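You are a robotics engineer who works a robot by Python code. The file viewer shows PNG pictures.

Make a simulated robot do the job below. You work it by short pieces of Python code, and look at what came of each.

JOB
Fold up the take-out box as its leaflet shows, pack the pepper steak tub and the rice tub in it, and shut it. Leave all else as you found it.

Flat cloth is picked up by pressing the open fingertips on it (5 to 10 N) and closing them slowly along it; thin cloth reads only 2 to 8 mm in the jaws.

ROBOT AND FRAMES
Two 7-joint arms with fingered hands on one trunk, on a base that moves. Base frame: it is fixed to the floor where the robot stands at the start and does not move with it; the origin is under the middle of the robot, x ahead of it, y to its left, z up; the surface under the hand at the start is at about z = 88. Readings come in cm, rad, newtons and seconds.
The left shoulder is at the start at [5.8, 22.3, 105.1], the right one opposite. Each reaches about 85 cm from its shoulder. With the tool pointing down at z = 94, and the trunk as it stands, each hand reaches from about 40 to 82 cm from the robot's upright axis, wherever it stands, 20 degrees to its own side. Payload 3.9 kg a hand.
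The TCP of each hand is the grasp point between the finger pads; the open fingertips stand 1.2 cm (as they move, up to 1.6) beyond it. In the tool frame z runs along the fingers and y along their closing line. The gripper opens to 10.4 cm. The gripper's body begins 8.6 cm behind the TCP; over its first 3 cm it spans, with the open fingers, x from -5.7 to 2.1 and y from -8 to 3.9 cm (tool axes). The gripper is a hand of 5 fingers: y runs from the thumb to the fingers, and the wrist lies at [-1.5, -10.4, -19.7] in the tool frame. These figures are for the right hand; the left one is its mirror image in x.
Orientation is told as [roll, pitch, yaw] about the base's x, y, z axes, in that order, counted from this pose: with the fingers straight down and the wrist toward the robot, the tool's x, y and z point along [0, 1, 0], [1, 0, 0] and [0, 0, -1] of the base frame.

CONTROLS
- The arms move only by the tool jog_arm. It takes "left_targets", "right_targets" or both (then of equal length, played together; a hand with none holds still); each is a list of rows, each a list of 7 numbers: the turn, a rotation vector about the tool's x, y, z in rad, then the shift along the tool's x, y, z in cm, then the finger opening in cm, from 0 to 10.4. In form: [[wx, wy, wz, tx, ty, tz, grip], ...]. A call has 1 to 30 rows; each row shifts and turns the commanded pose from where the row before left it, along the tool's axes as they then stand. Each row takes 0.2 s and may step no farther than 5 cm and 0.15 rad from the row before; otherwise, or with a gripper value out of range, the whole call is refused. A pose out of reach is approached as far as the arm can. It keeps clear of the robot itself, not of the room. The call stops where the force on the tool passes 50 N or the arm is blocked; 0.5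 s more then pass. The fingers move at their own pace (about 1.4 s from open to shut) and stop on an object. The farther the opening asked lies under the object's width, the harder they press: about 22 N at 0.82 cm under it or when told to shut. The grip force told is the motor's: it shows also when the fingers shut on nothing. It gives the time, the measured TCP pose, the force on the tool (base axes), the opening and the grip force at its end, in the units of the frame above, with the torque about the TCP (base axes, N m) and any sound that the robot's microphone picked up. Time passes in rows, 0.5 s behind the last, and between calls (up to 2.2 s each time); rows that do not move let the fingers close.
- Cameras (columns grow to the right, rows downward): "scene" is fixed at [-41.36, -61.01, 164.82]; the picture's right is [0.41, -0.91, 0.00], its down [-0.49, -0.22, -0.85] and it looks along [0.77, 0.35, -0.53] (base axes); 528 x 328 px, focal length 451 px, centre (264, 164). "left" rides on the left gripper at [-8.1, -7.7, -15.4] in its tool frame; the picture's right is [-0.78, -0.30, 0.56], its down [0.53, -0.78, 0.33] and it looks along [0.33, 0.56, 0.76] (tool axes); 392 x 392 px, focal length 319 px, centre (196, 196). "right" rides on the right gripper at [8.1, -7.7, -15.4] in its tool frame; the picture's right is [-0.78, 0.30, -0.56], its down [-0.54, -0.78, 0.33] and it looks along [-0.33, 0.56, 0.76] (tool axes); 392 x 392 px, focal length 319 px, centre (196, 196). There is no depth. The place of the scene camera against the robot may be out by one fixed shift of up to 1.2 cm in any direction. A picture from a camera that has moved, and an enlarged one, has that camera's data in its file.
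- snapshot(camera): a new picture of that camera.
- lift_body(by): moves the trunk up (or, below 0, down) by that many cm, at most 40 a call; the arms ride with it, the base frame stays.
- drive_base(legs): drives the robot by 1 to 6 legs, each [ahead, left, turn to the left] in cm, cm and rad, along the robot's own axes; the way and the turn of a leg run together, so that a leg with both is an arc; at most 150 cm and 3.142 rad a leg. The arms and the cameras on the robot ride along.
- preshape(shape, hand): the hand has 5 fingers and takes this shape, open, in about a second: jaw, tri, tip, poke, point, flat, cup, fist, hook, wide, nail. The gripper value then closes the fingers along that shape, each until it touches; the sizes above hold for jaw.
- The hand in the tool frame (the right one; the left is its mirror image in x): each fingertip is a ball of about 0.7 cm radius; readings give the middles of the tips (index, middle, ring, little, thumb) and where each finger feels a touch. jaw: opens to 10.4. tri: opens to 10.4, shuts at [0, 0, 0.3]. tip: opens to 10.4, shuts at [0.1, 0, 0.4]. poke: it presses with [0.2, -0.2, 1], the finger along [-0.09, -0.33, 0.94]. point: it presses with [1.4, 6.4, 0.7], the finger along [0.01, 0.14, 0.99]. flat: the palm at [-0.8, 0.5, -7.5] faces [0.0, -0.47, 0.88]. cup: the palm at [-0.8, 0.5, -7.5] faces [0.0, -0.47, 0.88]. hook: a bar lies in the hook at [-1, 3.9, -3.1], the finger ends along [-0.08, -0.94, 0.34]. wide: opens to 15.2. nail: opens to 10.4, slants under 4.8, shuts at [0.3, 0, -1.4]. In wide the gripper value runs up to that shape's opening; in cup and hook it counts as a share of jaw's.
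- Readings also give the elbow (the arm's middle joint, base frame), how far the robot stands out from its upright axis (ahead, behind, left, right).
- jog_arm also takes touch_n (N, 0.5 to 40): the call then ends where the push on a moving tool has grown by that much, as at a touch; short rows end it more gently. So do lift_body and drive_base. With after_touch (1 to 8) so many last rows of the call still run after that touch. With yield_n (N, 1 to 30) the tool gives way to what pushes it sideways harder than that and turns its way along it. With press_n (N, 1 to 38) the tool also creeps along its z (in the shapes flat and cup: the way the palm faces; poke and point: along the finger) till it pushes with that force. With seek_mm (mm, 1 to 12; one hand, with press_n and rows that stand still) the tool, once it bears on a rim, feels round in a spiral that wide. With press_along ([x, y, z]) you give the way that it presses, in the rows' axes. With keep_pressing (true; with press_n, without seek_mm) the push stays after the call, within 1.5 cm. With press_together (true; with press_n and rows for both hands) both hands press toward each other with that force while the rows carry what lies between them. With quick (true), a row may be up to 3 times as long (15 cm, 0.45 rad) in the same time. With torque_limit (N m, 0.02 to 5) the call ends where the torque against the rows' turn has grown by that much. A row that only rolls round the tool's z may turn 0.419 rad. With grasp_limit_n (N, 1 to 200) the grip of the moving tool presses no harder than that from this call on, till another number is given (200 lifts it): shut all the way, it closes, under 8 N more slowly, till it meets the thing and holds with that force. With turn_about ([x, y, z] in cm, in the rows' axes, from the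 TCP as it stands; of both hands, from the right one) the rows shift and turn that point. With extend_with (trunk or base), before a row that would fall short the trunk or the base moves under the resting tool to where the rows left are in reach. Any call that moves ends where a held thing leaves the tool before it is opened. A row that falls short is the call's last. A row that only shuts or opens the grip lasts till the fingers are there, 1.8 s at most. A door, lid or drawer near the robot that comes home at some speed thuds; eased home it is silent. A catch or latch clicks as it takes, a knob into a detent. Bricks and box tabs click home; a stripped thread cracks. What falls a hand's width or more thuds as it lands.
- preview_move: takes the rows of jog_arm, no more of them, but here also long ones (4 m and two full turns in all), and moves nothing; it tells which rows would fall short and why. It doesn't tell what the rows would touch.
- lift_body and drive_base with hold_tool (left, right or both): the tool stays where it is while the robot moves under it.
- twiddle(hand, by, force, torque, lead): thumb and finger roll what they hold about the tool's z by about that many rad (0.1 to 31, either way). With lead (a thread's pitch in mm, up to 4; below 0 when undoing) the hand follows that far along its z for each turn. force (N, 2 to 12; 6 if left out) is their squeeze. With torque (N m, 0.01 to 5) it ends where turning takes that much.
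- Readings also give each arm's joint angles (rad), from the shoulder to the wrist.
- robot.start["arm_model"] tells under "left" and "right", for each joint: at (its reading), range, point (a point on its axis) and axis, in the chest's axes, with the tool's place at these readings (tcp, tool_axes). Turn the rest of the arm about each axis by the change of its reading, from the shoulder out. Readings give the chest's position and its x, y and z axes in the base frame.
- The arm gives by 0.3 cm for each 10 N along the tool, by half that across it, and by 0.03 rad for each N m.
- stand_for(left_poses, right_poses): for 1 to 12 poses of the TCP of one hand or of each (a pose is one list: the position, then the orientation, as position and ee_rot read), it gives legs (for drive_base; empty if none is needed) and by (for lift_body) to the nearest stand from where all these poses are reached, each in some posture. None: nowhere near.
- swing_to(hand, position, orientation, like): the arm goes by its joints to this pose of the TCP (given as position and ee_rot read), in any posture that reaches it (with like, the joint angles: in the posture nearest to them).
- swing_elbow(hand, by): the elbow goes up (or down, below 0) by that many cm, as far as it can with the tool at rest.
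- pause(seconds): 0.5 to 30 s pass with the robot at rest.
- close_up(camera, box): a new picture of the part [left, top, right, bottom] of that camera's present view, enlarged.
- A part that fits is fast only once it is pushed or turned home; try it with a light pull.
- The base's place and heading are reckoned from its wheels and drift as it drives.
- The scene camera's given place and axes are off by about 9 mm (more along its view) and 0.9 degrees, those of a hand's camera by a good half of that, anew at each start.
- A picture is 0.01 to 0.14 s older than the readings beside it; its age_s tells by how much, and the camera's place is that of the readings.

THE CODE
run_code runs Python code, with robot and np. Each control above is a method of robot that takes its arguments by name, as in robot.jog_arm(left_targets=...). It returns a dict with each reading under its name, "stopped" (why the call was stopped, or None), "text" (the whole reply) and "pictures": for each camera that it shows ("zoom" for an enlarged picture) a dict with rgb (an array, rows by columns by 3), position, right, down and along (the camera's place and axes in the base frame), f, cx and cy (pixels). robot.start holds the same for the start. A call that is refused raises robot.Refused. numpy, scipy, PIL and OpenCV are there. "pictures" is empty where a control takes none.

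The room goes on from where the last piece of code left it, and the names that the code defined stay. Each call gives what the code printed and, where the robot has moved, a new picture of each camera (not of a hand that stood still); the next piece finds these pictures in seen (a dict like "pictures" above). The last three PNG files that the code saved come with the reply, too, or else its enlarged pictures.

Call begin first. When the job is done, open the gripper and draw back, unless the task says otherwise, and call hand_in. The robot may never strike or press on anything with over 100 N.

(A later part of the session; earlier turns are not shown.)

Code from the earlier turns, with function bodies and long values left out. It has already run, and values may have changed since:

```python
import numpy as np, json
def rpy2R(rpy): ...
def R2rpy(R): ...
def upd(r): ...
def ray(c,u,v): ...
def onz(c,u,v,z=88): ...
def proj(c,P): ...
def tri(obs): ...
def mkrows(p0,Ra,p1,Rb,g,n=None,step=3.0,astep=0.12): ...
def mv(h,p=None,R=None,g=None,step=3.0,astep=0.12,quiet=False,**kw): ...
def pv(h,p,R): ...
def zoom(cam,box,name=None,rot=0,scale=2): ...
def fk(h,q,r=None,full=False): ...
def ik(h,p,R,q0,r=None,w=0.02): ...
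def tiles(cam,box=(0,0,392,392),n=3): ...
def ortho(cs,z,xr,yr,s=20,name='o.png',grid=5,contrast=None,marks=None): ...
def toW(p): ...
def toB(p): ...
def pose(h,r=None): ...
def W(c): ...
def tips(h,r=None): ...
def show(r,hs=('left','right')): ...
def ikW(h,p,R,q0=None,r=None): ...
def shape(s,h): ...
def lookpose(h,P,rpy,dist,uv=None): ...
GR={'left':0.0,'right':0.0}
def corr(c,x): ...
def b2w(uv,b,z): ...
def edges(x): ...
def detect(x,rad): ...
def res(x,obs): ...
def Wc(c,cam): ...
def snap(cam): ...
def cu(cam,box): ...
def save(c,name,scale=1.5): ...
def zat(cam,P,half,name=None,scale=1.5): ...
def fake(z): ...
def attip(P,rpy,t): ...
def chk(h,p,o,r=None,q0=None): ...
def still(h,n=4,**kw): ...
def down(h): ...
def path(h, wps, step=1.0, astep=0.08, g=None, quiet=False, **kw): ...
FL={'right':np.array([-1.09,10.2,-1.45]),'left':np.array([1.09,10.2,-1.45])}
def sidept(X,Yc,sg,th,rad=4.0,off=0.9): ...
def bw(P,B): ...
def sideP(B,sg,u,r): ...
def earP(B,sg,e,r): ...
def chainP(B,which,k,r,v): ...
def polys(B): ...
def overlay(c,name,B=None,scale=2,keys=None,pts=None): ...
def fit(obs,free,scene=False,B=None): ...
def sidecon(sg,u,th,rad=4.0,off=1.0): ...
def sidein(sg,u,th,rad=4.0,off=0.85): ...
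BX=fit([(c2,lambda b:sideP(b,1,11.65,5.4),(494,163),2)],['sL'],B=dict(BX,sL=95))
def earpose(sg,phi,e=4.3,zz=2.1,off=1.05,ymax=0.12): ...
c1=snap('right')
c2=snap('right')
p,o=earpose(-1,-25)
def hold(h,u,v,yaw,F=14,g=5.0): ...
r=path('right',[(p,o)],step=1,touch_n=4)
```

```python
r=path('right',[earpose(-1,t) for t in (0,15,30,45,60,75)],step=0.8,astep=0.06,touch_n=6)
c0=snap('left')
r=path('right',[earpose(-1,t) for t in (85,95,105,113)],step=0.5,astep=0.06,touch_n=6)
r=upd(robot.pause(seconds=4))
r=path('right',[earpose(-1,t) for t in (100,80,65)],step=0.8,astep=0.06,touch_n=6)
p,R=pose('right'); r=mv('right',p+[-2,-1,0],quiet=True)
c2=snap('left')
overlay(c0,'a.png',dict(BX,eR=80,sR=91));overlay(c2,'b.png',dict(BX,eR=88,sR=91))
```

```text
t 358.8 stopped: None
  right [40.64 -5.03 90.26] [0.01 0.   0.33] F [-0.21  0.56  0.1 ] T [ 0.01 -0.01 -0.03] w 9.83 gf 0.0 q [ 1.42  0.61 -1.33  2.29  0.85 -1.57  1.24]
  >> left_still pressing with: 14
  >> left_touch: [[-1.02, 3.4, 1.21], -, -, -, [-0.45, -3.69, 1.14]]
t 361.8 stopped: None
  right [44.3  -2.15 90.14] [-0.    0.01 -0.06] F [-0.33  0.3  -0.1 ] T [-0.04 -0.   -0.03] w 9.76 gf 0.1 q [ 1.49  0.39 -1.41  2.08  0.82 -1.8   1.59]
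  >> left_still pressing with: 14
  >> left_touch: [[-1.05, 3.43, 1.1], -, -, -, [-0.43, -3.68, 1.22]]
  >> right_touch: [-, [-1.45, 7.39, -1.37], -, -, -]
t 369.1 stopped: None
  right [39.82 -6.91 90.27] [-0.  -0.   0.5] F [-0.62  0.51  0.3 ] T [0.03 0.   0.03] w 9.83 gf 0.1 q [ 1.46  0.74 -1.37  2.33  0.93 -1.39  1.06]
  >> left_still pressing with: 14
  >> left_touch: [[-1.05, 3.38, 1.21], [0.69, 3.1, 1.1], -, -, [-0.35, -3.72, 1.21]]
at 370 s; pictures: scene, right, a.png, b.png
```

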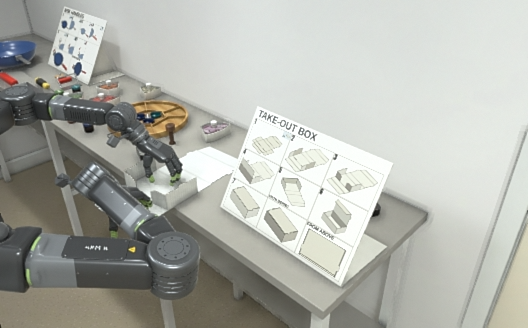

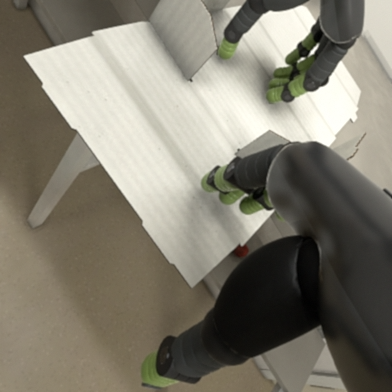

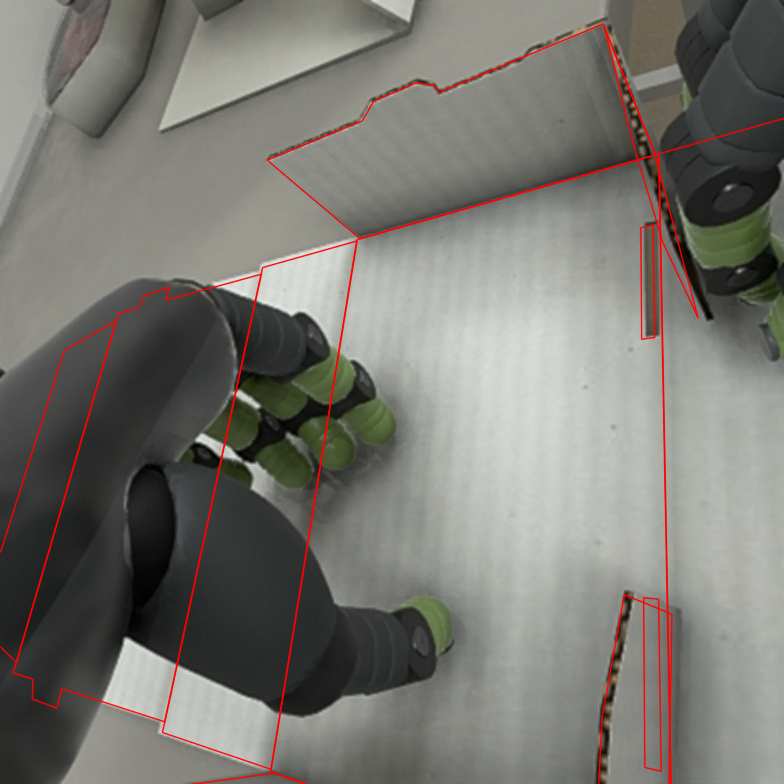

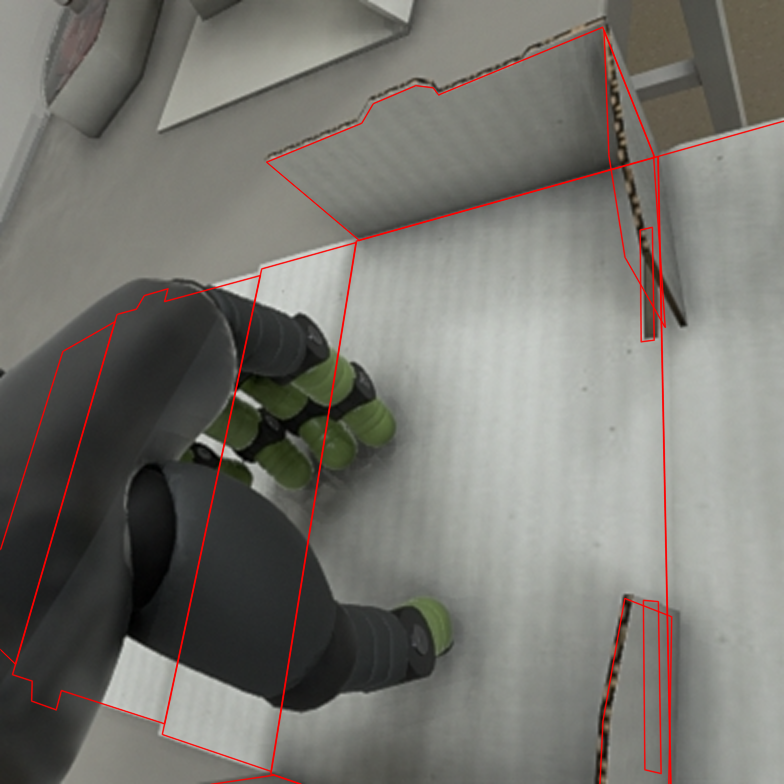

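```python
r=path('right',[earpose(-1,t) for t in (70,85,100,110,117.5)],step=0.6,astep=0.06,touch_n=6)
r=upd(robot.pause(seconds=4))
r=path('right',[earpose(-1,t) for t in (100,80,65)],step=0.8,astep=0.06,touch_n=6)
p,R=pose('right'); r=mv('right',p+[-2,-1,0],quiet=True)
c2=snap('left')
overlay(c2,'b.png',dict(BX,eR=88,sR=91))
def frontcon(al,v,rad=4.0,off=1.0):
    t=np.radians(al); return bw([-rad*np.cos(t)-off*np.sin(t),v,rad*np.sin(t)-off*np.cos(t)],BX)[0]
for yaw in (0.4,0.6,0.8):
    q=None
    for al,pt,off in ((0,-0.55,3),(45,-0.45,1.2),(90,-0.3,1.1)):
        o=[0,pt,yaw]; q=chk('right',attip(frontcon(al,-1,3.8,off),o,FL['right']),o,q0=q)
```

```text
t 374.3 stopped: None
  right [44.64 -2.11 90.14] [-0.01  0.01 -0.06] F [-0.19  0.78  0.2 ] T [-0.07 -0.02 -0.04] w 9.83 gf 0.0 q [ 1.49  0.39 -1.42  2.06  0.82 -1.78  1.58]
  >> left_still pressing with: 14
  >> left_touch: [[-1.04, 3.42, 1.16], [0.82, 3.1, 1.23], -, -, [-0.39, -3.78, 1.18]]
  >> right_touch: [-, -, -, [-4.74, 6.39, -1.58], -]
t 381.8 stopped: None
  right [39.79 -6.76 90.21] [ 0.  -0.   0.5] F [-0.28 -0.11  0.2 ] T [ 0.01 -0.01 -0.01] w 9.83 gf 0.1 q [ 1.47  0.74 -1.38  2.33  0.94 -1.39  1.07]
  >> left_still pressing with: 14
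  >> left_touch: [[-0.98, 3.37, 1.11], [0.82, 3.08, 1.19], -, -, [-0.47, -3.73, 1.19]]
   right [37.34 -3.33 78.53] [ 0.92  0.71 -1.73  2.35 -0.48 -1.3   1.5 ] 0.0 elb [ 22.57 -42.31  92.42] wr [ 20.22 -12.19  89.89]
   right [37.04 -3.55 84.2 ] [ 1.07  0.7  -1.62  2.49 -0.13 -1.44  1.39] 0.0 elb [ 25.5  -41.86  95.45] wr [ 21.05 -11.93  97.41]
   right [38.77 -3.69 87.5 ] [ 1.23  0.67 -1.47  2.47  0.3  -1.49  1.31] 0.0 elb [ 28.29 -41.06  99.2 ] wr [ 24.78 -11.23 103.26]
   right [37.91 -4.82 78.53] [ 0.83  0.89 -1.55  2.33 -0.41 -0.89  1.37] 0.0 elb [ 18.44 -46.62  93.96] wr [ 22.89 -16.91  89.89]
   right [37.67 -5.15 84.2 ] [ 1.04  0.9  -1.53  2.48 -0.01 -1.05  1.23] 0.0 elb [ 21.55 -46.78  97.68] wr [ 23.66 -16.54  97.41]
   right [39.47 -5.43 87.5 ] [ 1.27  0.85 -1.46  2.44  0.43 -1.14  1.12] 0.0 elb [ 25.01 -45.78 101.67] wr [ 27.26 -15.59 103.26]
   right [38.77 -6.18 78.53] [ 0.69  0.99 -1.3   2.26 -0.14 -0.49  1.07] 0.0 elb [ 15.1  -48.72  94.59] wr [ 26.45 -21.    89.89]
   right [38.6 -6.6 84.2] [ 0.97  1.03 -1.36  2.4   0.26 -0.68  0.92] 0.0 elb [ 18.15 -49.46  98.89] wr [ 27.14 -20.55  97.41]
   right [40.5  -6.99 87.5 ] [ 1.23  0.98 -1.37  2.36  0.68 -0.85  0.76] 0.0 elb [ 21.93 -48.42 102.28] wr [ 30.55 -19.37 103.26]
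at 383 s; pictures: scene, b.png
```

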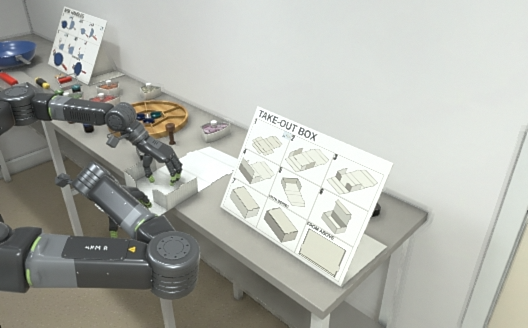

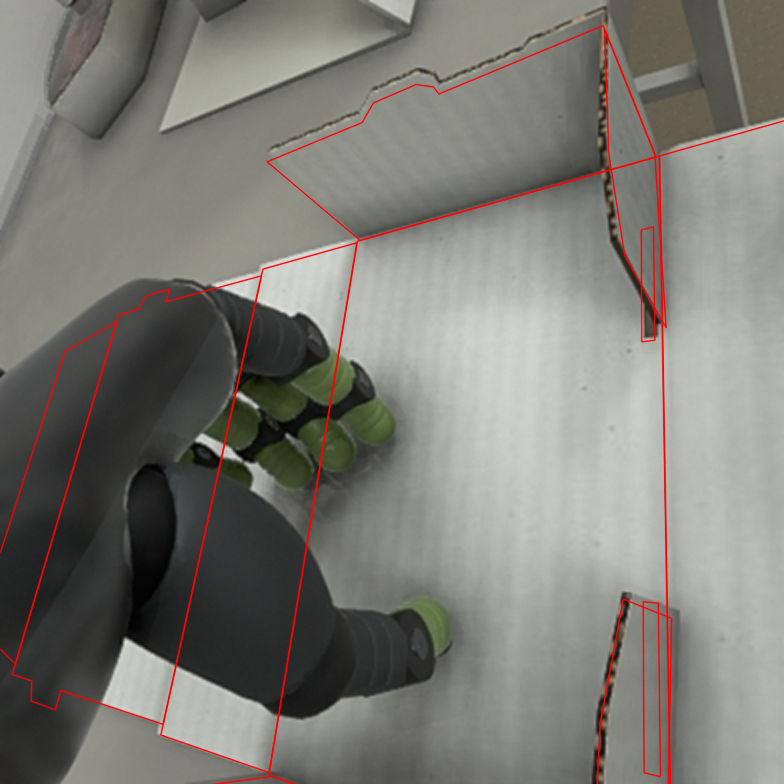

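```python
BX.update(eR=90,sR=88)
p,R=pose('right'); r=mv('right',p+[-1,-3,4],quiet=True)
r=mv('right',[36,-24,92],[0,-0.2,0.8],quiet=True)
shape('flat','right')
o=[0,-0.55,0.8]
r=mv('right',attip([44,-17,92],o,FL['right']),o,quiet=True)
r=path('right',[(attip([44,-16,83.8],o,FL['right']),o)],step=1.5,touch_n=5)
r=still('left',5,press_n=18,keep_pressing=True)
r=path('right',[(attip([45,-2,83.8],o,FL['right']),o)],step=1.5,touch_n=5); print(tips('right'))
z=zat('scene',[48,-3,90],45,'a.png',2)
```

```text
flat right 0.01 [[1.14, 9.19, -1.96], [-1.12, 10.36, -1.65], [-3.22, 9.5, -1.93], [-5.37, 7.29, -3.22], [4.73, 5.1, -4.39]]
t 391.5 stopped: None
  right [ 37.67 -21.    77.62] [ 0.   -0.55  0.8 ] F [-0.6   0.74  0.6 ] T [0. 0. 0.] w 0.01 gf 0.1 q [ 0.91  1.42 -1.6   2.15  1.46  0.2  -0.44]
  >> left_still pressing with: 14
  >> left_touch: [[-0.9, 3.44, 1.21], -, -, -, [-0.37, -3.67, 1.17]]
t 399.2 stopped: None
  right [38.58 -6.95 77.03] [-0.   -0.55  0.8 ] F [-0.76  0.03  0.2 ] T [-0.02  0.02 -0.01] w 0.01 gf 0.0 q [ 1.21  0.99 -1.94  2.23  2.54  0.58 -1.44]
  >> left_still pressing with: 18
  >> left_touch: [[-1.03, 3.33, 1.15], [0.78, 3.17, 1.17], -, -, [-0.44, -3.68, 1.04]]
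[[42.6  -1.26 83.67]
 [44.97 -1.86 84.19]
 [45.74 -4.11 84.2 ]
 [45.64 -7.48 83.64]
 [37.27 -2.58 83.91]]
at 399 s; pictures: scene, right, a.png
```

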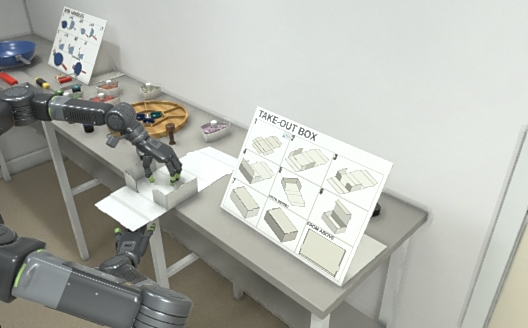

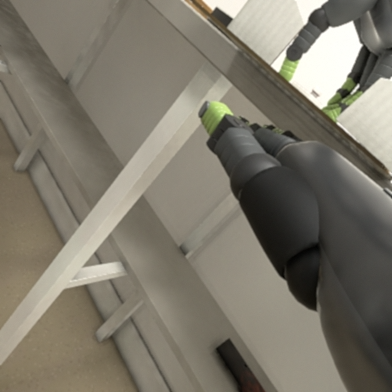

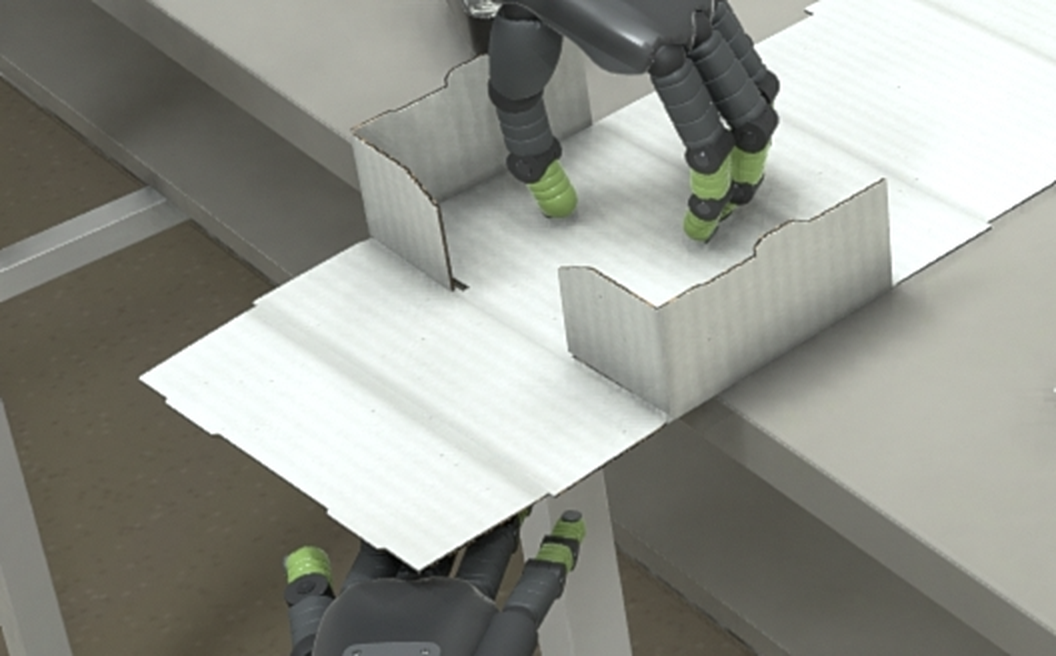

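```python
def pvpath(h,wps):
    p0,Ra=pose(h);rows=[]
    for w in wps:
        p1=np.array(w[0],float);Rb=rpy2R(w[1]) if np.shape(w[1])==(3,) else w[1]
        rows+=mkrows(p0,Ra,p1,Rb,GR[h],n=1 if len(wps)>10 else 3);p0,Ra=p1,Rb
    print(robot.preview_move(**{h+'_targets':rows[:30]})['text'].split('\n')[0])
def fw(al,off,pt,rad=3.6,v=-0.5):
    o=[0,pt,0.8]; return attip(frontcon(al,v,rad,off),o,FL['right']),o
wps=[fw(0,2.5,-0.55),fw(15,2.2,-0.52),fw(30,1.9,-0.49),fw(45,1.7,-0.45),fw(60,1.7,-0.4),fw(75,1.8,-0.35),fw(90,1.9,-0.3)]
pvpath('right',wps)
q=None
for w in wps: q=chk('right',*w,q0=q)
```

```text
right hand would fall short: row 17, 19, 21 (row 17: joint 3, 5 at its end (1 is at the shoulder); short by 0.4 cm and 0.017 rad; another posture of the arm reaches the last pose; with extend_with the robot looks for a place from which the rows are in reach)
   right [38.93 -5.66 79.03] [ 1.28  0.96 -1.95  2.26  2.64  0.62 -1.48] 0.0 elb [ 22.14 -48.14 101.97] wr [ 26.61 -20.49  90.39]
   right [38.35 -5.83 80.58] [ 1.36  0.97 -1.98  2.32  2.76  0.65 -1.54] 0.0 elb [ 22.48 -48.37 103.57] wr [ 26.28 -20.4   92.51]
   right [38.2  -5.97 82.17] [ 1.49  0.96 -2.06  2.36  2.86  0.67 -1.55] 0.0 elb [ 23.32 -48.26 105.91] wr [ 26.38 -20.28  94.67]
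   right [38.36 -6.12 83.7 ] [ 1.8   0.86 -2.32  2.39  2.86  0.71 -1.35] 0.0 elb [ 26.06 -46.32 112.04] wr [ 26.89 -20.06  96.92]
   right [38.64 -6.28 85.06] [ 2.06  0.72 -2.53  2.4   2.86  0.72 -1.13] 0.0 elb [ 27.85 -43.07 118.51] wr [ 27.65 -19.73  99.16]
   right [39.06 -6.43 86.25] [ 2.14  0.69 -2.57  2.39  2.86  0.65 -1.06] 0.82 elb [ 27.51 -42.51 120.63] wr [ 28.58 -20.   100.36]
   right [39.67 -6.54 87.3 ] [ 2.18  0.7  -2.57  2.36  2.86  0.57 -1.04] 1.9 elb [ 26.92 -42.79 121.41] wr [ 29.88 -20.38 101.21]
at 399 s; pictures: scene
```

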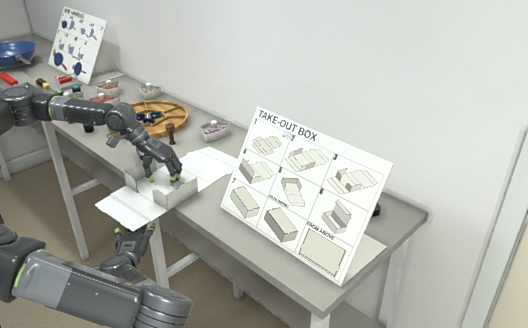

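```python
o=[0,-0.55,0.8]
r=path('right',[(attip([44,-18,83.0],o,FL['right']),o)],step=2)
o2=[0,-0.2,0.7]
r=path('right',[(attip([43,-20,83.0],o2,FL['right']),o2)],step=2)
if r['right_joint angles'][5]<0:
    o3=[0,-0.35,0.65]
    r=path('right',[(attip([44,-14,81.5],o3,FL['right']),o3),(attip([44.5,-2,81.5],o3,FL['right']),o3)],step=1.5,touch_n=5)
    o=[0,-0.55,0.8]
    r=path('right',[(attip([45,-1,83.8],o,FL['right']),o)],step=1.5,touch_n=5)
    pvpath('right',wps)
```

```text
t 402.2 stopped: None
  right [ 37.99 -22.75  76.45] [-0.   -0.55  0.8 ] F [-0.36 -0.46 -1.  ] T [0.   0.02 0.01] w 0.01 gf 0.1 q [ 0.96  1.44 -1.67  2.11  1.2   0.24 -0.17]
  >> left_still pressing with: 18
  >> left_touch: [[-0.96, 3.4, 1.21], -, -, -, [-0.44, -3.72, 1.2]]
t 405.2 stopped: None
  right [ 34.72 -25.56  79.76] [-0.  -0.2  0.7] F [ 0.04 -0.09  0.  ] T [-0.01  0.03  0.01] w 0.01 gf 0.0 q [-0.09  1.59 -0.4   2.34  0.77 -0.32  0.46]
  >> left_still pressing with: 18
  >> left_touch: [[-0.87, 3.42, 1.13], -, -, -, [-0.23, -3.72, 1.21]]
t 414.4 stopped: None
  right [36.54 -6.77 76.53] [ 0.01 -0.35  0.64] F [-0.14 -0.48 -0.7 ] T [0.   0.   0.04] w 0.01 gf 0.1 q [ 0.14  0.65 -0.67  2.34  0.24 -0.94  0.36]
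  >> left_still pressing with: 18
  >> left_touch: [-, [0.69, 3.13, 1.19], -, -, [-0.42, -3.7, 1.24]]
t 415.7 stopped: None
  right [38.82 -5.8  77.3 ] [-0.   -0.55  0.81] F [0.68 0.47 1.2 ] T [ 0.02 -0.    0.01] w 0.01 gf 0.1 q [ 0.19  0.77 -0.71  2.22  0.4  -0.52  0.23]
  >> left_still pressing with: 18
  >> left_touch: [-, [0.7, 3.1, 1.23], -, -, [-0.41, -3.65, 1.18]]
every row is in reach
at 416 s; pictures: scene, right
```

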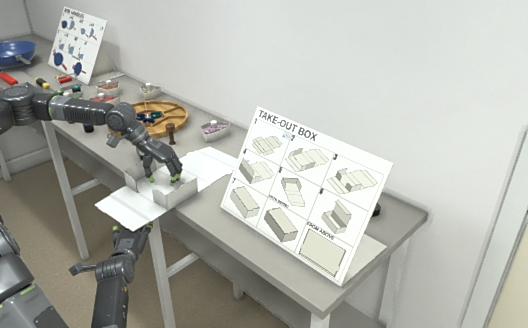

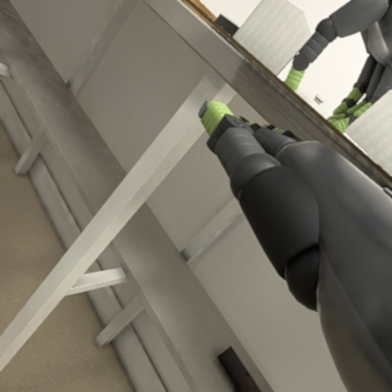

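```python
r=path('right',wps[:4],step=0.3,touch_n=8)
z=zat('scene',[48,-3,92],45); overlay(z,'a.png',dict(BX,f=45))
r=path('right',wps[4:6],step=0.3,touch_n=8); print(tips('right'))
z=zat('scene',[48,-3,92],45); overlay(z,'b.png',dict(BX,f=75))
overlay(snap('left'),'c.png',dict(BX,f=75))
```

```text
t 421.1 stopped: None
  right [38.18 -6.09 83.59] [ 0.01 -0.45  0.79] F [-0.91 -0.13 -2.3 ] T [-0.06  0.07  0.01] w 0.01 gf 0.1 q [ 0.35  0.78 -0.68  2.39  0.53 -0.87  0.32]
  >> left_still pressing with: 18
  >> left_touch: [-, [0.89, 3.13, 1.24], -, -, [-0.43, -3.68, 1.19]]
  >> right_touch: [-, -, [-3.7, 10.11, -3.22], -, -]
t 424.2 stopped: None
  right [39.3  -6.6  86.33] [-0.01 -0.36  0.8 ] F [-0.48  0.14 -0.1 ] T [-0.03 -0.04  0.03] w 0.01 gf 0.1 q [ 0.53  0.75 -0.68  2.4   0.66 -1.08  0.34]
  >> left_still pressing with: 18
  >> left_touch: [-, [0.73, 3.07, 1.2], -, -, [-0.39, -3.66, 1.2]]
  >> right_touch: [-, -, [-3.78, 10.75, -2.61], -, -]
[[44.13  0.04 91.57]
 [46.55 -0.82 91.9 ]
 [47.47 -2.82 92.38]
 [47.28 -6.21 92.42]
 [38.97 -1.12 92.71]]
at 424 s; pictures: scene, right, a.png, b.png, c.png
```

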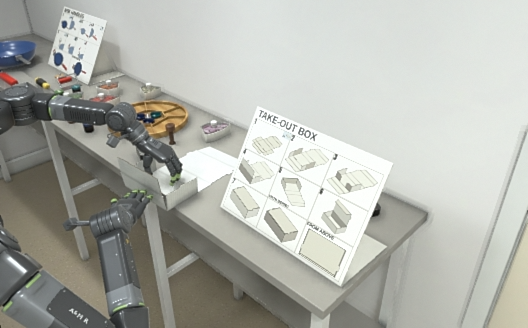

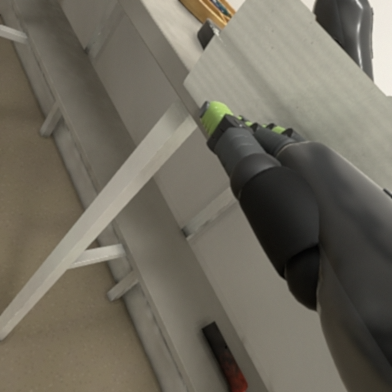

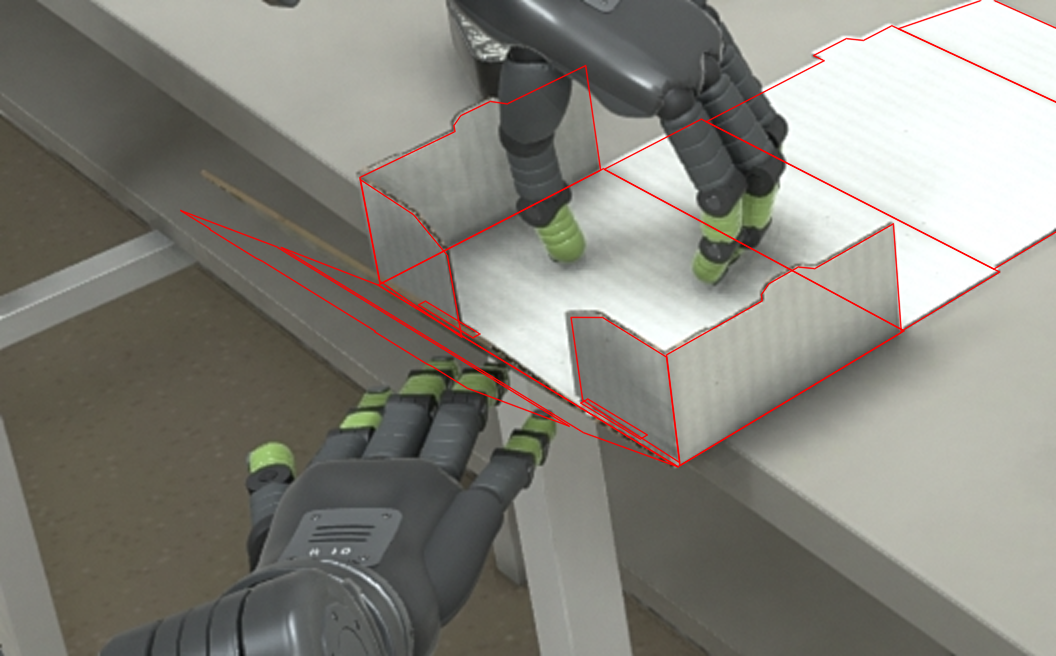

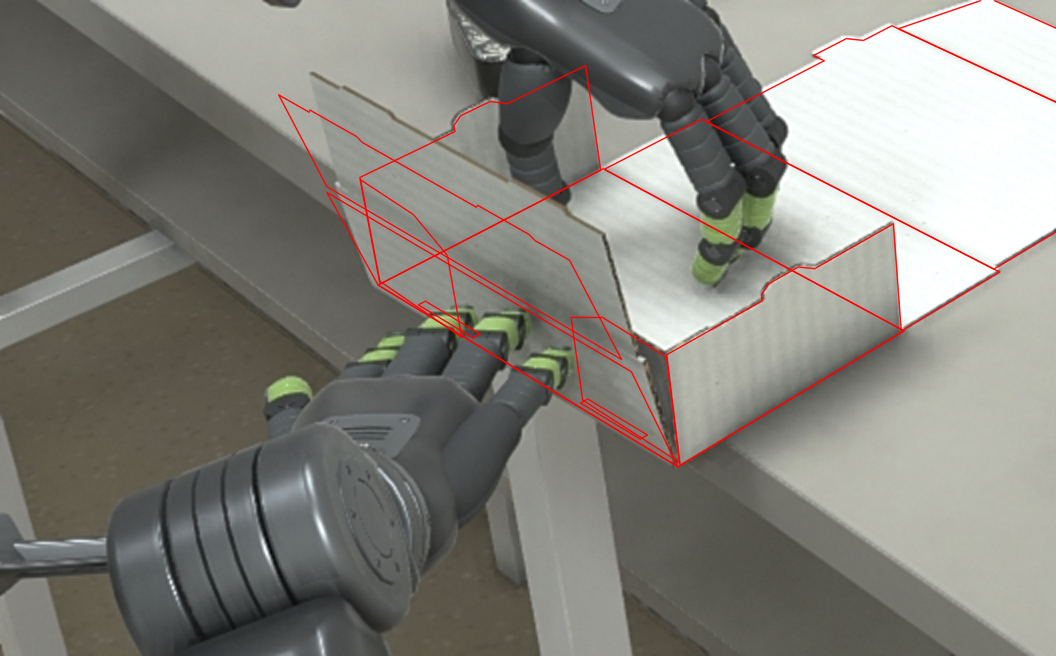

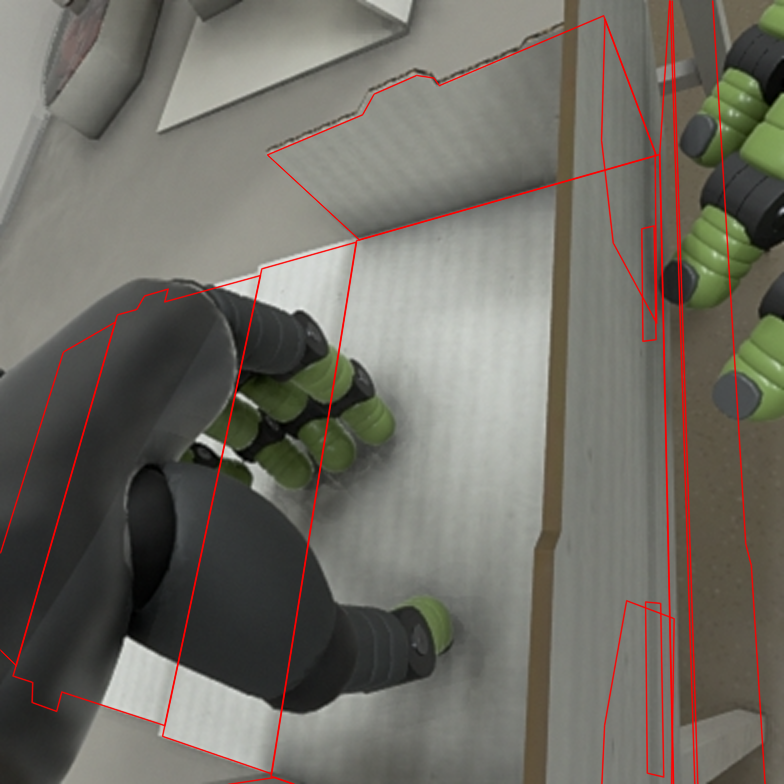

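```python
r=path('right',[fw(83,1.8,-0.33),fw(90,1.7,-0.3)],step=0.15,touch_n=3.5); print(tips('right'))
r=upd(robot.pause(seconds=10)); show(r,('right',))
z=zat('scene',[48,-3,92],45); overlay(z,'a.png',dict(BX,f=90))
r=path('right',[fw(75,1.8,-0.35),fw(60,1.9,-0.35),fw(50,2.5,-0.35)],step=0.6)
z2=zat('scene',[48,-3,92],45); overlay(z2,'b.png',dict(BX,f=65))
```

```text
t 426.5 stopped: None
  right [39.79 -6.47 87.21] [-0.   -0.3   0.81] F [-0.77  0.35  0.6 ] T [-0.03 -0.06  0.11] w 0.01 gf 0.0 q [ 0.62  0.72 -0.69  2.38  0.73 -1.18  0.35]
  >> left_still pressing with: 18
  >> left_touch: [-, [0.73, 3.15, 1.21], -, -, [-0.36, -3.73, 1.23]]
  >> right_touch: [-, -, [-3.75, 10.38, -2.29], -, -]
[[44.78  0.39 91.99]
 [47.23 -0.45 92.24]
 [47.97 -2.61 92.2 ]
 [48.02 -5.8  92.94]
 [39.68 -0.76 93.39]]
t 436.5 stopped: None
  right [39.75 -6.51 87.17] [-0.  -0.3  0.8] F [-1.79 -0.35 -0.6 ] T [-0.07 -0.02  0.08] w 0.01 gf 0.0 q [ 0.62  0.72 -0.69  2.38  0.73 -1.19  0.35]
  >> left_mean force: [0.95, -0.05, 18.28]
  >> left_still pressing with: 18
  >> left_touch: [-, [0.78, 3.17, 1.26], -, -, [-0.35, -3.66, 1.2]]
  >> right_mean force: [-2.1, 0.25, 0.06]
  >> right_touch: [-, -, [-3.73, 10.58, -2.66], -, -]
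t 438.5 stopped: None
  right [37.56 -6.47 84.51] [ 0.   -0.35  0.8 ] F [-0.26  0.12  0.5 ] T [-0.03 -0.01 -0.02] w 0.01 gf 0.1 q [ 0.45  0.76 -0.7   2.43  0.59 -1.05  0.35]
  >> left_still pressing with: 18
  >> left_touch: [-, [0.88, 3.15, 1.16], -, -, [-0.4, -3.69, 1.23]]
at 438 s; pictures: scene, right, a.png, b.png
```

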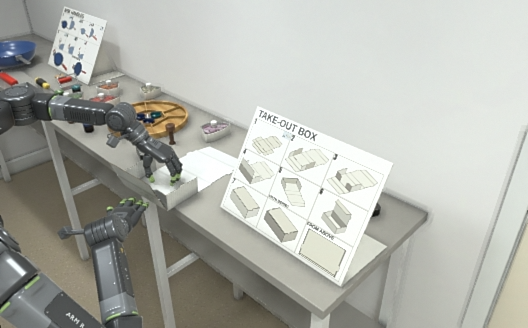

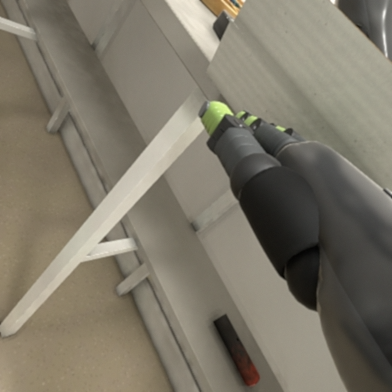

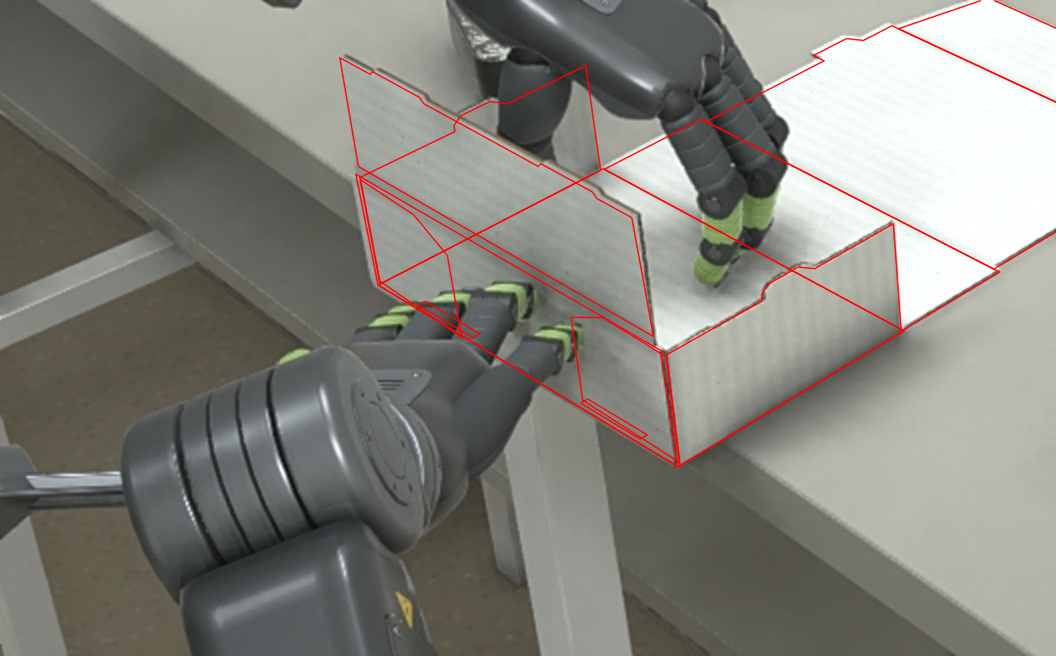

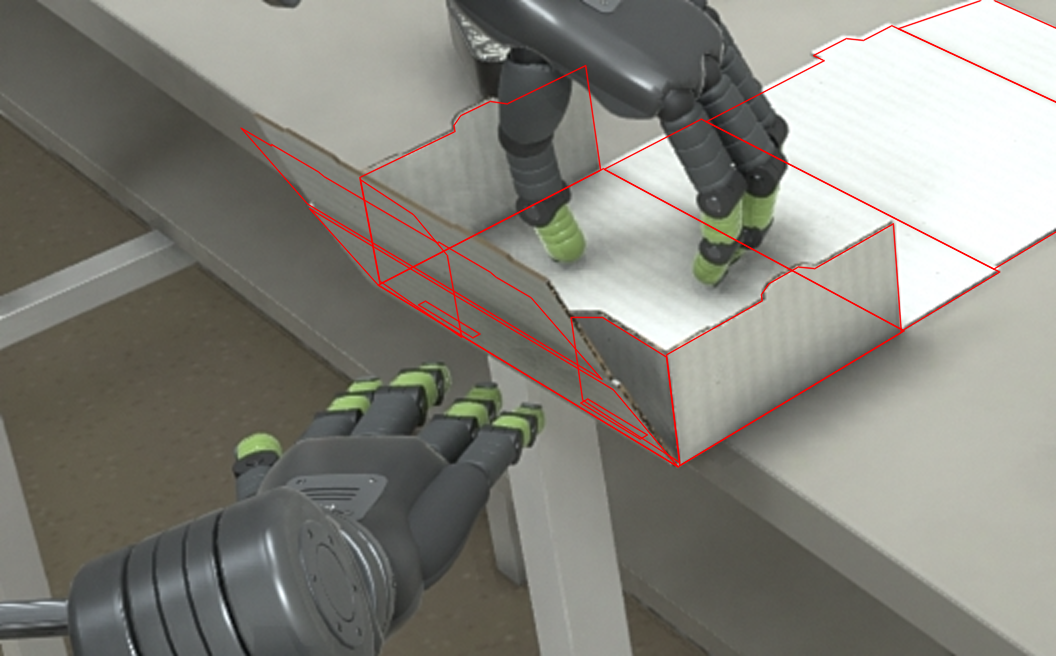

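```python
BX['f']=67
p,R=pose('left'); r=mv('left',p+[0,0,3],quiet=True)
def hold2(h,u,v,yaw,F=14,g=5.0,zz=92):
    P=bw([u,v,0],BX)[0];o=[0,0,yaw]
    r=mv(h,[P[0],P[1],zz],o,g=g,step=1.5,quiet=True)
    r=mv(h,[P[0],P[1],90.2],o,step=1,quiet=True)
    r=mv(h,[P[0],P[1],88.8],o,step=0.2,touch_n=2.5,quiet=True)
    r=still(h,8,press_n=F,keep_pressing=True); show(r,(h,)); print(tips(h))
hold2('left',9.3,1.5,-1.33,F=16)
def flapcon(g,v,rad=3.6,off=1.1):
    t=np.radians(g); return bw([0.5*np.sin(t/2)+rad*np.sin(t)-off*np.cos(t),v,5.5+0.5*np.cos(t/2)+rad*np.cos(t)+off*np.sin(t)],BX)[0]
def fl(g,pt,off=1.1,rad=3.6):
    o=[0,pt,0.5]; return attip(flapcon(g,-1.5,rad,off),o,FL['right']),o
o=[0,-0.35,0.5]
w0=[(attip(bw([-6.5,-1.5,4],BX)[0],o,FL['right']),o),(attip(bw([-6.3,-1.5,8.0],BX)[0],o,FL['right']),o)]
w1=[(attip(bw([-3.7,-1.5,9.0],BX)[0],o,FL['right']),o),fl(0,-0.35),fl(20,-0.3),fl(40,-0.25),fl(60,-0.2)]
w2=[fl(75,-0.15,1.0),fl(90,-0.1,0.9),fl(102,-0.05,0.9),fl(115,0,0.9)]
pvpath('right',w0+w1+w2)
r=path('right',w0,step=1.0,touch_n=4)
r=path('right',w1,step=0.3,touch_n=8); print(tips('right'))
z=zat('scene',[50,-3,92],40); overlay(z,'a.png',dict(BX,f=90,f2=30,f3=30))
overlay(snap('left'),'b.png',dict(BX,f=90,f2=30,f3=30))
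```

```text
t 444.9 stopped: None
  left [58.05  2.19 89.33] [ 0.   -0.   -1.32] F [-0.66  1.46 15.4 ] T [0.12 0.06 0.02] w 5.01 gf 0.1 q [ 1.61  0.41 -1.52  1.24  1.86 -1.02 -0.59]
  >> left_mean force: [-0.06, 0.79, 14.14]
  >> left_still pressing with: 16
  >> left_touch: [[-1.01, 3.39, 1.15], [0.8, 3.0, 1.14], -, -, [-0.29, -3.75, 1.25]]
  >> right_mean force: [0.07, -0.06, 0.1]
[[58.27 -1.06 88.95]
 [59.84 -0.65 88.96]
 [61.52 -0.35 89.35]
 [63.03 -0.21 90.51]
 [57.23  5.43 89.01]]
right hand would fall short: row 1, 2, 3, 4 (row 1: joint 4 at its end (1 is at the shoulder); short by 3.2 cm and 0.209 rad; another posture of the arm reaches the last pose; with extend_with the robot looks for a place from which the rows are in reach)
t 446.4 stopped: None
  right [36.35 -6.04 85.48] [ 0.   -0.34  0.69] F [ 0.93 -1.04  0.1 ] T [ 0.01 -0.01  0.  ] w 0.01 gf 0.0 q [ 0.43  0.69 -0.71  2.51  0.42 -1.21  0.48]
  >> left_still pressing with: 16
  >> left_touch: [[-0.98, 3.45, 1.18], [0.83, 3.08, 1.21], -, -, [-0.42, -3.71, 1.26]]
  >> right hand out of reach, approached as far as the arm can: row 3 (row 3: joint 4 at its end (1 is at the shoulder); short by 1.0 cm and 0.052 rad)
t 447.3 stopped: None
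  right [36.56 -5.91 85.68] [ 0.   -0.35  0.68] F [-0.91  0.72 -0.8 ] T [0.   0.   0.01] w 0.01 gf 0.1 q [ 0.43  0.68 -0.7   2.51  0.42 -1.22  0.48]
  >> left_still pressing with: 16
  >> left_touch: [[-0.98, 3.41, 1.17], [0.83, 3.21, 1.16], -, -, [-0.46, -3.73, 1.2]]
  >> right hand out of reach, approached as far as the arm can: row 2 (row 2: joint 4 at its end (1 is at the shoulder); short by 0.4 cm and 0.017 rad)
[[42.21  0.09 91.22]
 [44.51 -1.02 91.14]
 [45.13 -3.27 91.24]
 [44.61 -6.45 91.66]
 [36.95 -0.43 92.06]]
at 447 s; pictures: scene, right, left, a.png, b.png
```

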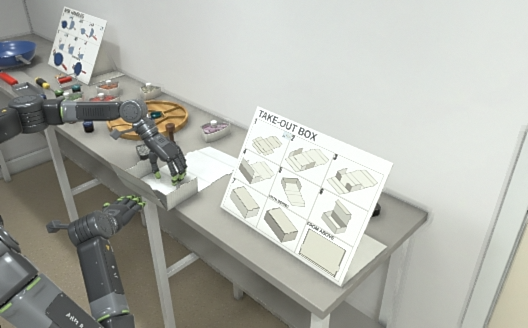

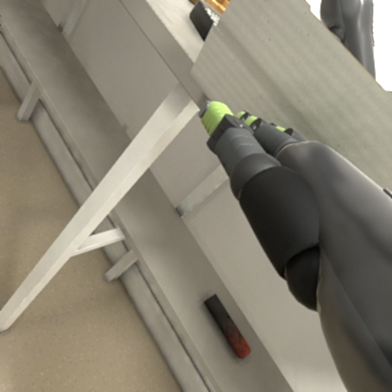

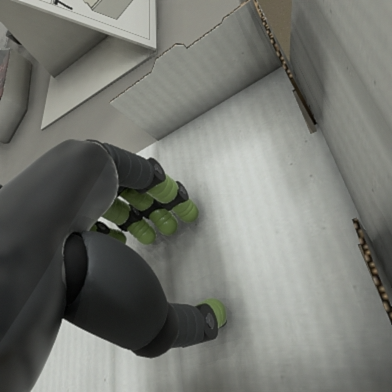

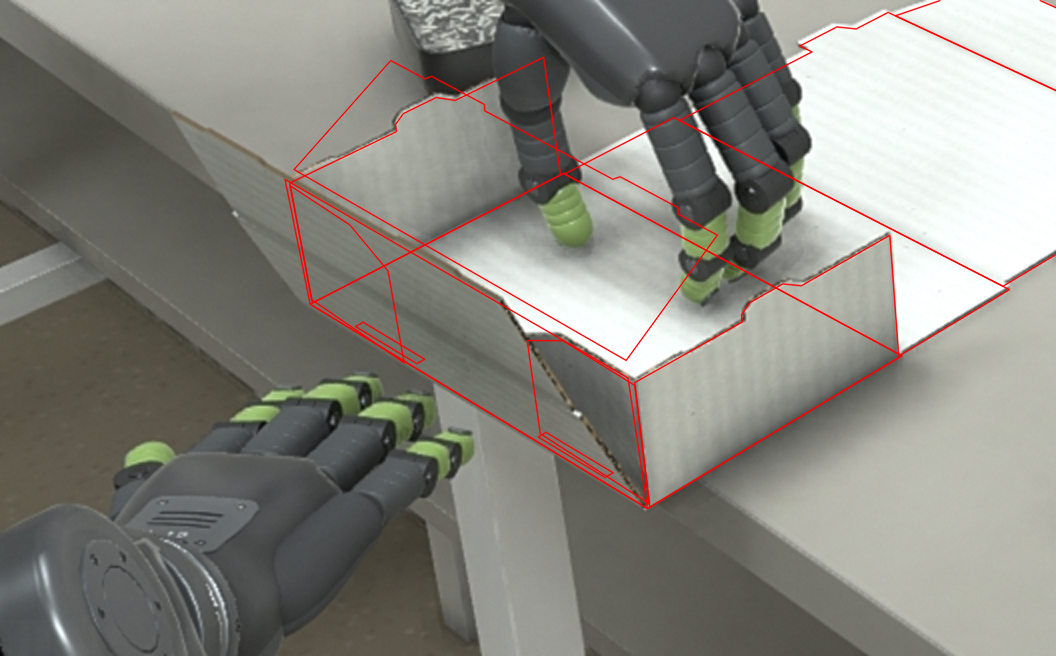

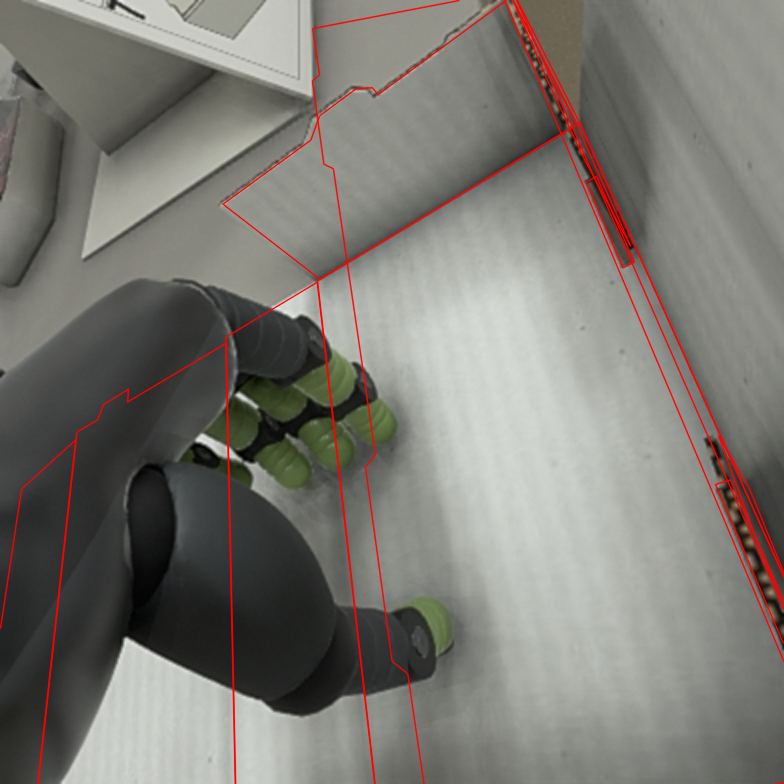

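```python
def fl(g,pt,off=1.1,rad=3.6,yaw=0.5):
    o=[0,pt,yaw]; return attip(flapcon(g,-1.5,rad,off),o,FL['right']),o
o=[0,-0.35,0.9]
w0=[(attip(bw([-5.5,-1.5,3.3],BX)[0],o,FL['right']),o),(attip(bw([-6.6,-1.5,7.7],BX)[0],o,FL['right']),o)]
w1=[(attip(bw([-4.2,-1.5,8.8],BX)[0],o,FL['right']),o),fl(0,-0.35,1.8,yaw=0.85),fl(20,-0.3,1.6,yaw=0.75),fl(40,-0.25,1.3,yaw=0.65),fl(60,-0.2,yaw=0.55)]
w2=[fl(75,-0.15,1.0),fl(90,-0.1,0.9),fl(102,-0.05,0.9),fl(115,0,0.9)]
q=None
for w in w0+w1+w2: q=chk('right',*w,q0=q)
pvpath('right',w0+w1+w2)
```

```text
right [36.91 -8.29 86.54] [ 0.48  0.88 -0.63  2.43  0.84 -0.98  0.22] 0.0 elb [ 13.23 -46.69  91.1 ] wr [ 27.77 -22.2  101.49]
   right [35.82 -8.36 90.94] [ 0.59  0.89 -0.58  2.51  0.93 -1.09  0.3 ] 0.0 elb [ 15.19 -46.94  92.52] wr [ 26.68 -22.27 105.89]
   right [38.21 -8.2  92.04] [ 0.67  0.85 -0.59  2.43  0.98 -1.12  0.27] 0.0 elb [ 17.16 -46.06  92.72] wr [ 29.07 -22.12 106.99]
   right [40.29 -7.72 92.84] [ 0.73  0.79 -0.61  2.39  0.94 -1.17  0.31] 0.0 elb [ 19.04 -44.66  92.42] wr [ 30.47 -21.16 107.79]
   right [41.16 -7.06 93.62] [ 0.82  0.7  -0.65  2.38  0.85 -1.34  0.45] 0.0 elb [ 21.81 -42.47  92.41] wr [ 30.6  -18.93 109.38]
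   right [42.15 -6.3  93.73] [ 0.89  0.61 -0.71  2.35  0.76 -1.47  0.55] 0.0 elb [ 24.19 -40.13  92.49] wr [ 31.1  -16.57 110.26]
   right [42.87 -5.46 93.34] [ 0.94  0.54 -0.76  2.31  0.68 -1.59  0.65] 0.0 elb [ 26.01 -37.82  92.51] wr [ 31.58 -14.14 110.59]
   right [43.24 -5.05 92.94] [ 0.97  0.49 -0.79  2.27  0.67 -1.67  0.69] 0.0 elb [ 27.09 -36.45  92.74] wr [ 32.3  -12.72 110.88]
   right [43.55 -5.08 92.39] [ 0.98  0.47 -0.8   2.23  0.7  -1.69  0.68] 0.0 elb [ 27.54 -36.01  92.99] wr [ 33.41 -12.32 110.98]
   right [43.59 -5.13 92.09] [ 1.    0.46 -0.8   2.2   0.73 -1.72  0.67] 0.0 elb [ 28.04 -35.53  93.32] wr [ 34.28 -11.91 111.27]
   right [43.49 -5.17 91.71] [ 1.02  0.44 -0.81  2.16  0.76 -1.75  0.67] 0.0 elb [ 28.46 -35.07  93.56] wr [ 35.03 -11.49 111.44]
right hand would fall short: row 2 (row 2: joint 4 at its end (1 is at the shoulder); short by 0.5 cm and 0.0 rad; another posture of the arm reaches the last pose; with extend_with the robot looks for a place from which the rows are in reach)
at 447 s; pictures: scene
```

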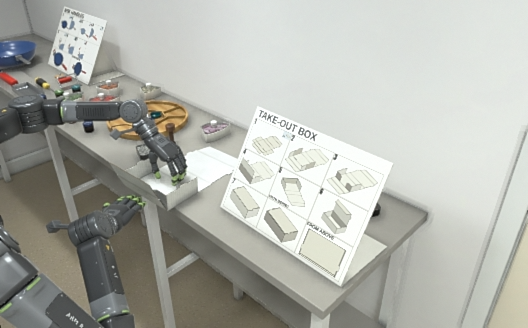

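```python
o=[0,-0.37,0.97]
w0=[(attip(bw([-5.0,-1.5,3.3],BX)[0],o,FL['right']),o),(attip(bw([-6.0,-1.5,7.7],BX)[0],o,FL['right']),o)]
r=path('right',w0,step=1.0,touch_n=4)
if 'out of reach' not in r['text']:
    r=path('right',w1,step=0.3,touch_n=8); print(tips('right'))
z=zat('scene',[50,-3,92],40); overlay(z,'a.png',dict(BX,f=90,f2=30,f3=30))
overlay(snap('left'),'b.png',dict(BX,f=90,f2=30,f3=30))
```

```text
t 451.5 stopped: None
  right [36.92 -8.69 90.78] [-0.   -0.37  0.97] F [ 0.59 -0.42  0.9 ] T [0.04 0.   0.01] w 0.01 gf 0.1 q [ 0.62  0.95 -0.61  2.45  1.03 -0.97  0.2 ]
  >> left_still pressing with: 16
  >> left_touch: [[-0.96, 3.44, 1.2], [0.75, 3.06, 1.17], -, -, [-0.4, -3.69, 1.23]]
t 457.9 stopped: None
  right [42.72 -5.52 93.38] [ 0.   -0.21  0.55] F [-0.98  0.91  0.7 ] T [ 0.06 -0.14  0.08] w 0.01 gf 0.0 q [ 0.96  0.56 -0.79  2.33  0.69 -1.58  0.68]
  >> left_still pressing with: 16
  >> left_touch: [-, [0.79, 3.05, 1.21], -, -, [-0.38, -3.71, 1.16]]
  >> right_touch: [-, [-1.18, 10.97, -1.45], -, -, -]
[[49.7   0.05 97.73]
 [51.72 -1.21 97.47]
 [52.24 -3.57 97.79]
 [51.3  -6.7  98.48]
 [44.55  0.3  99.06]]
at 458 s; pictures: scene, right, a.png, b.png
```

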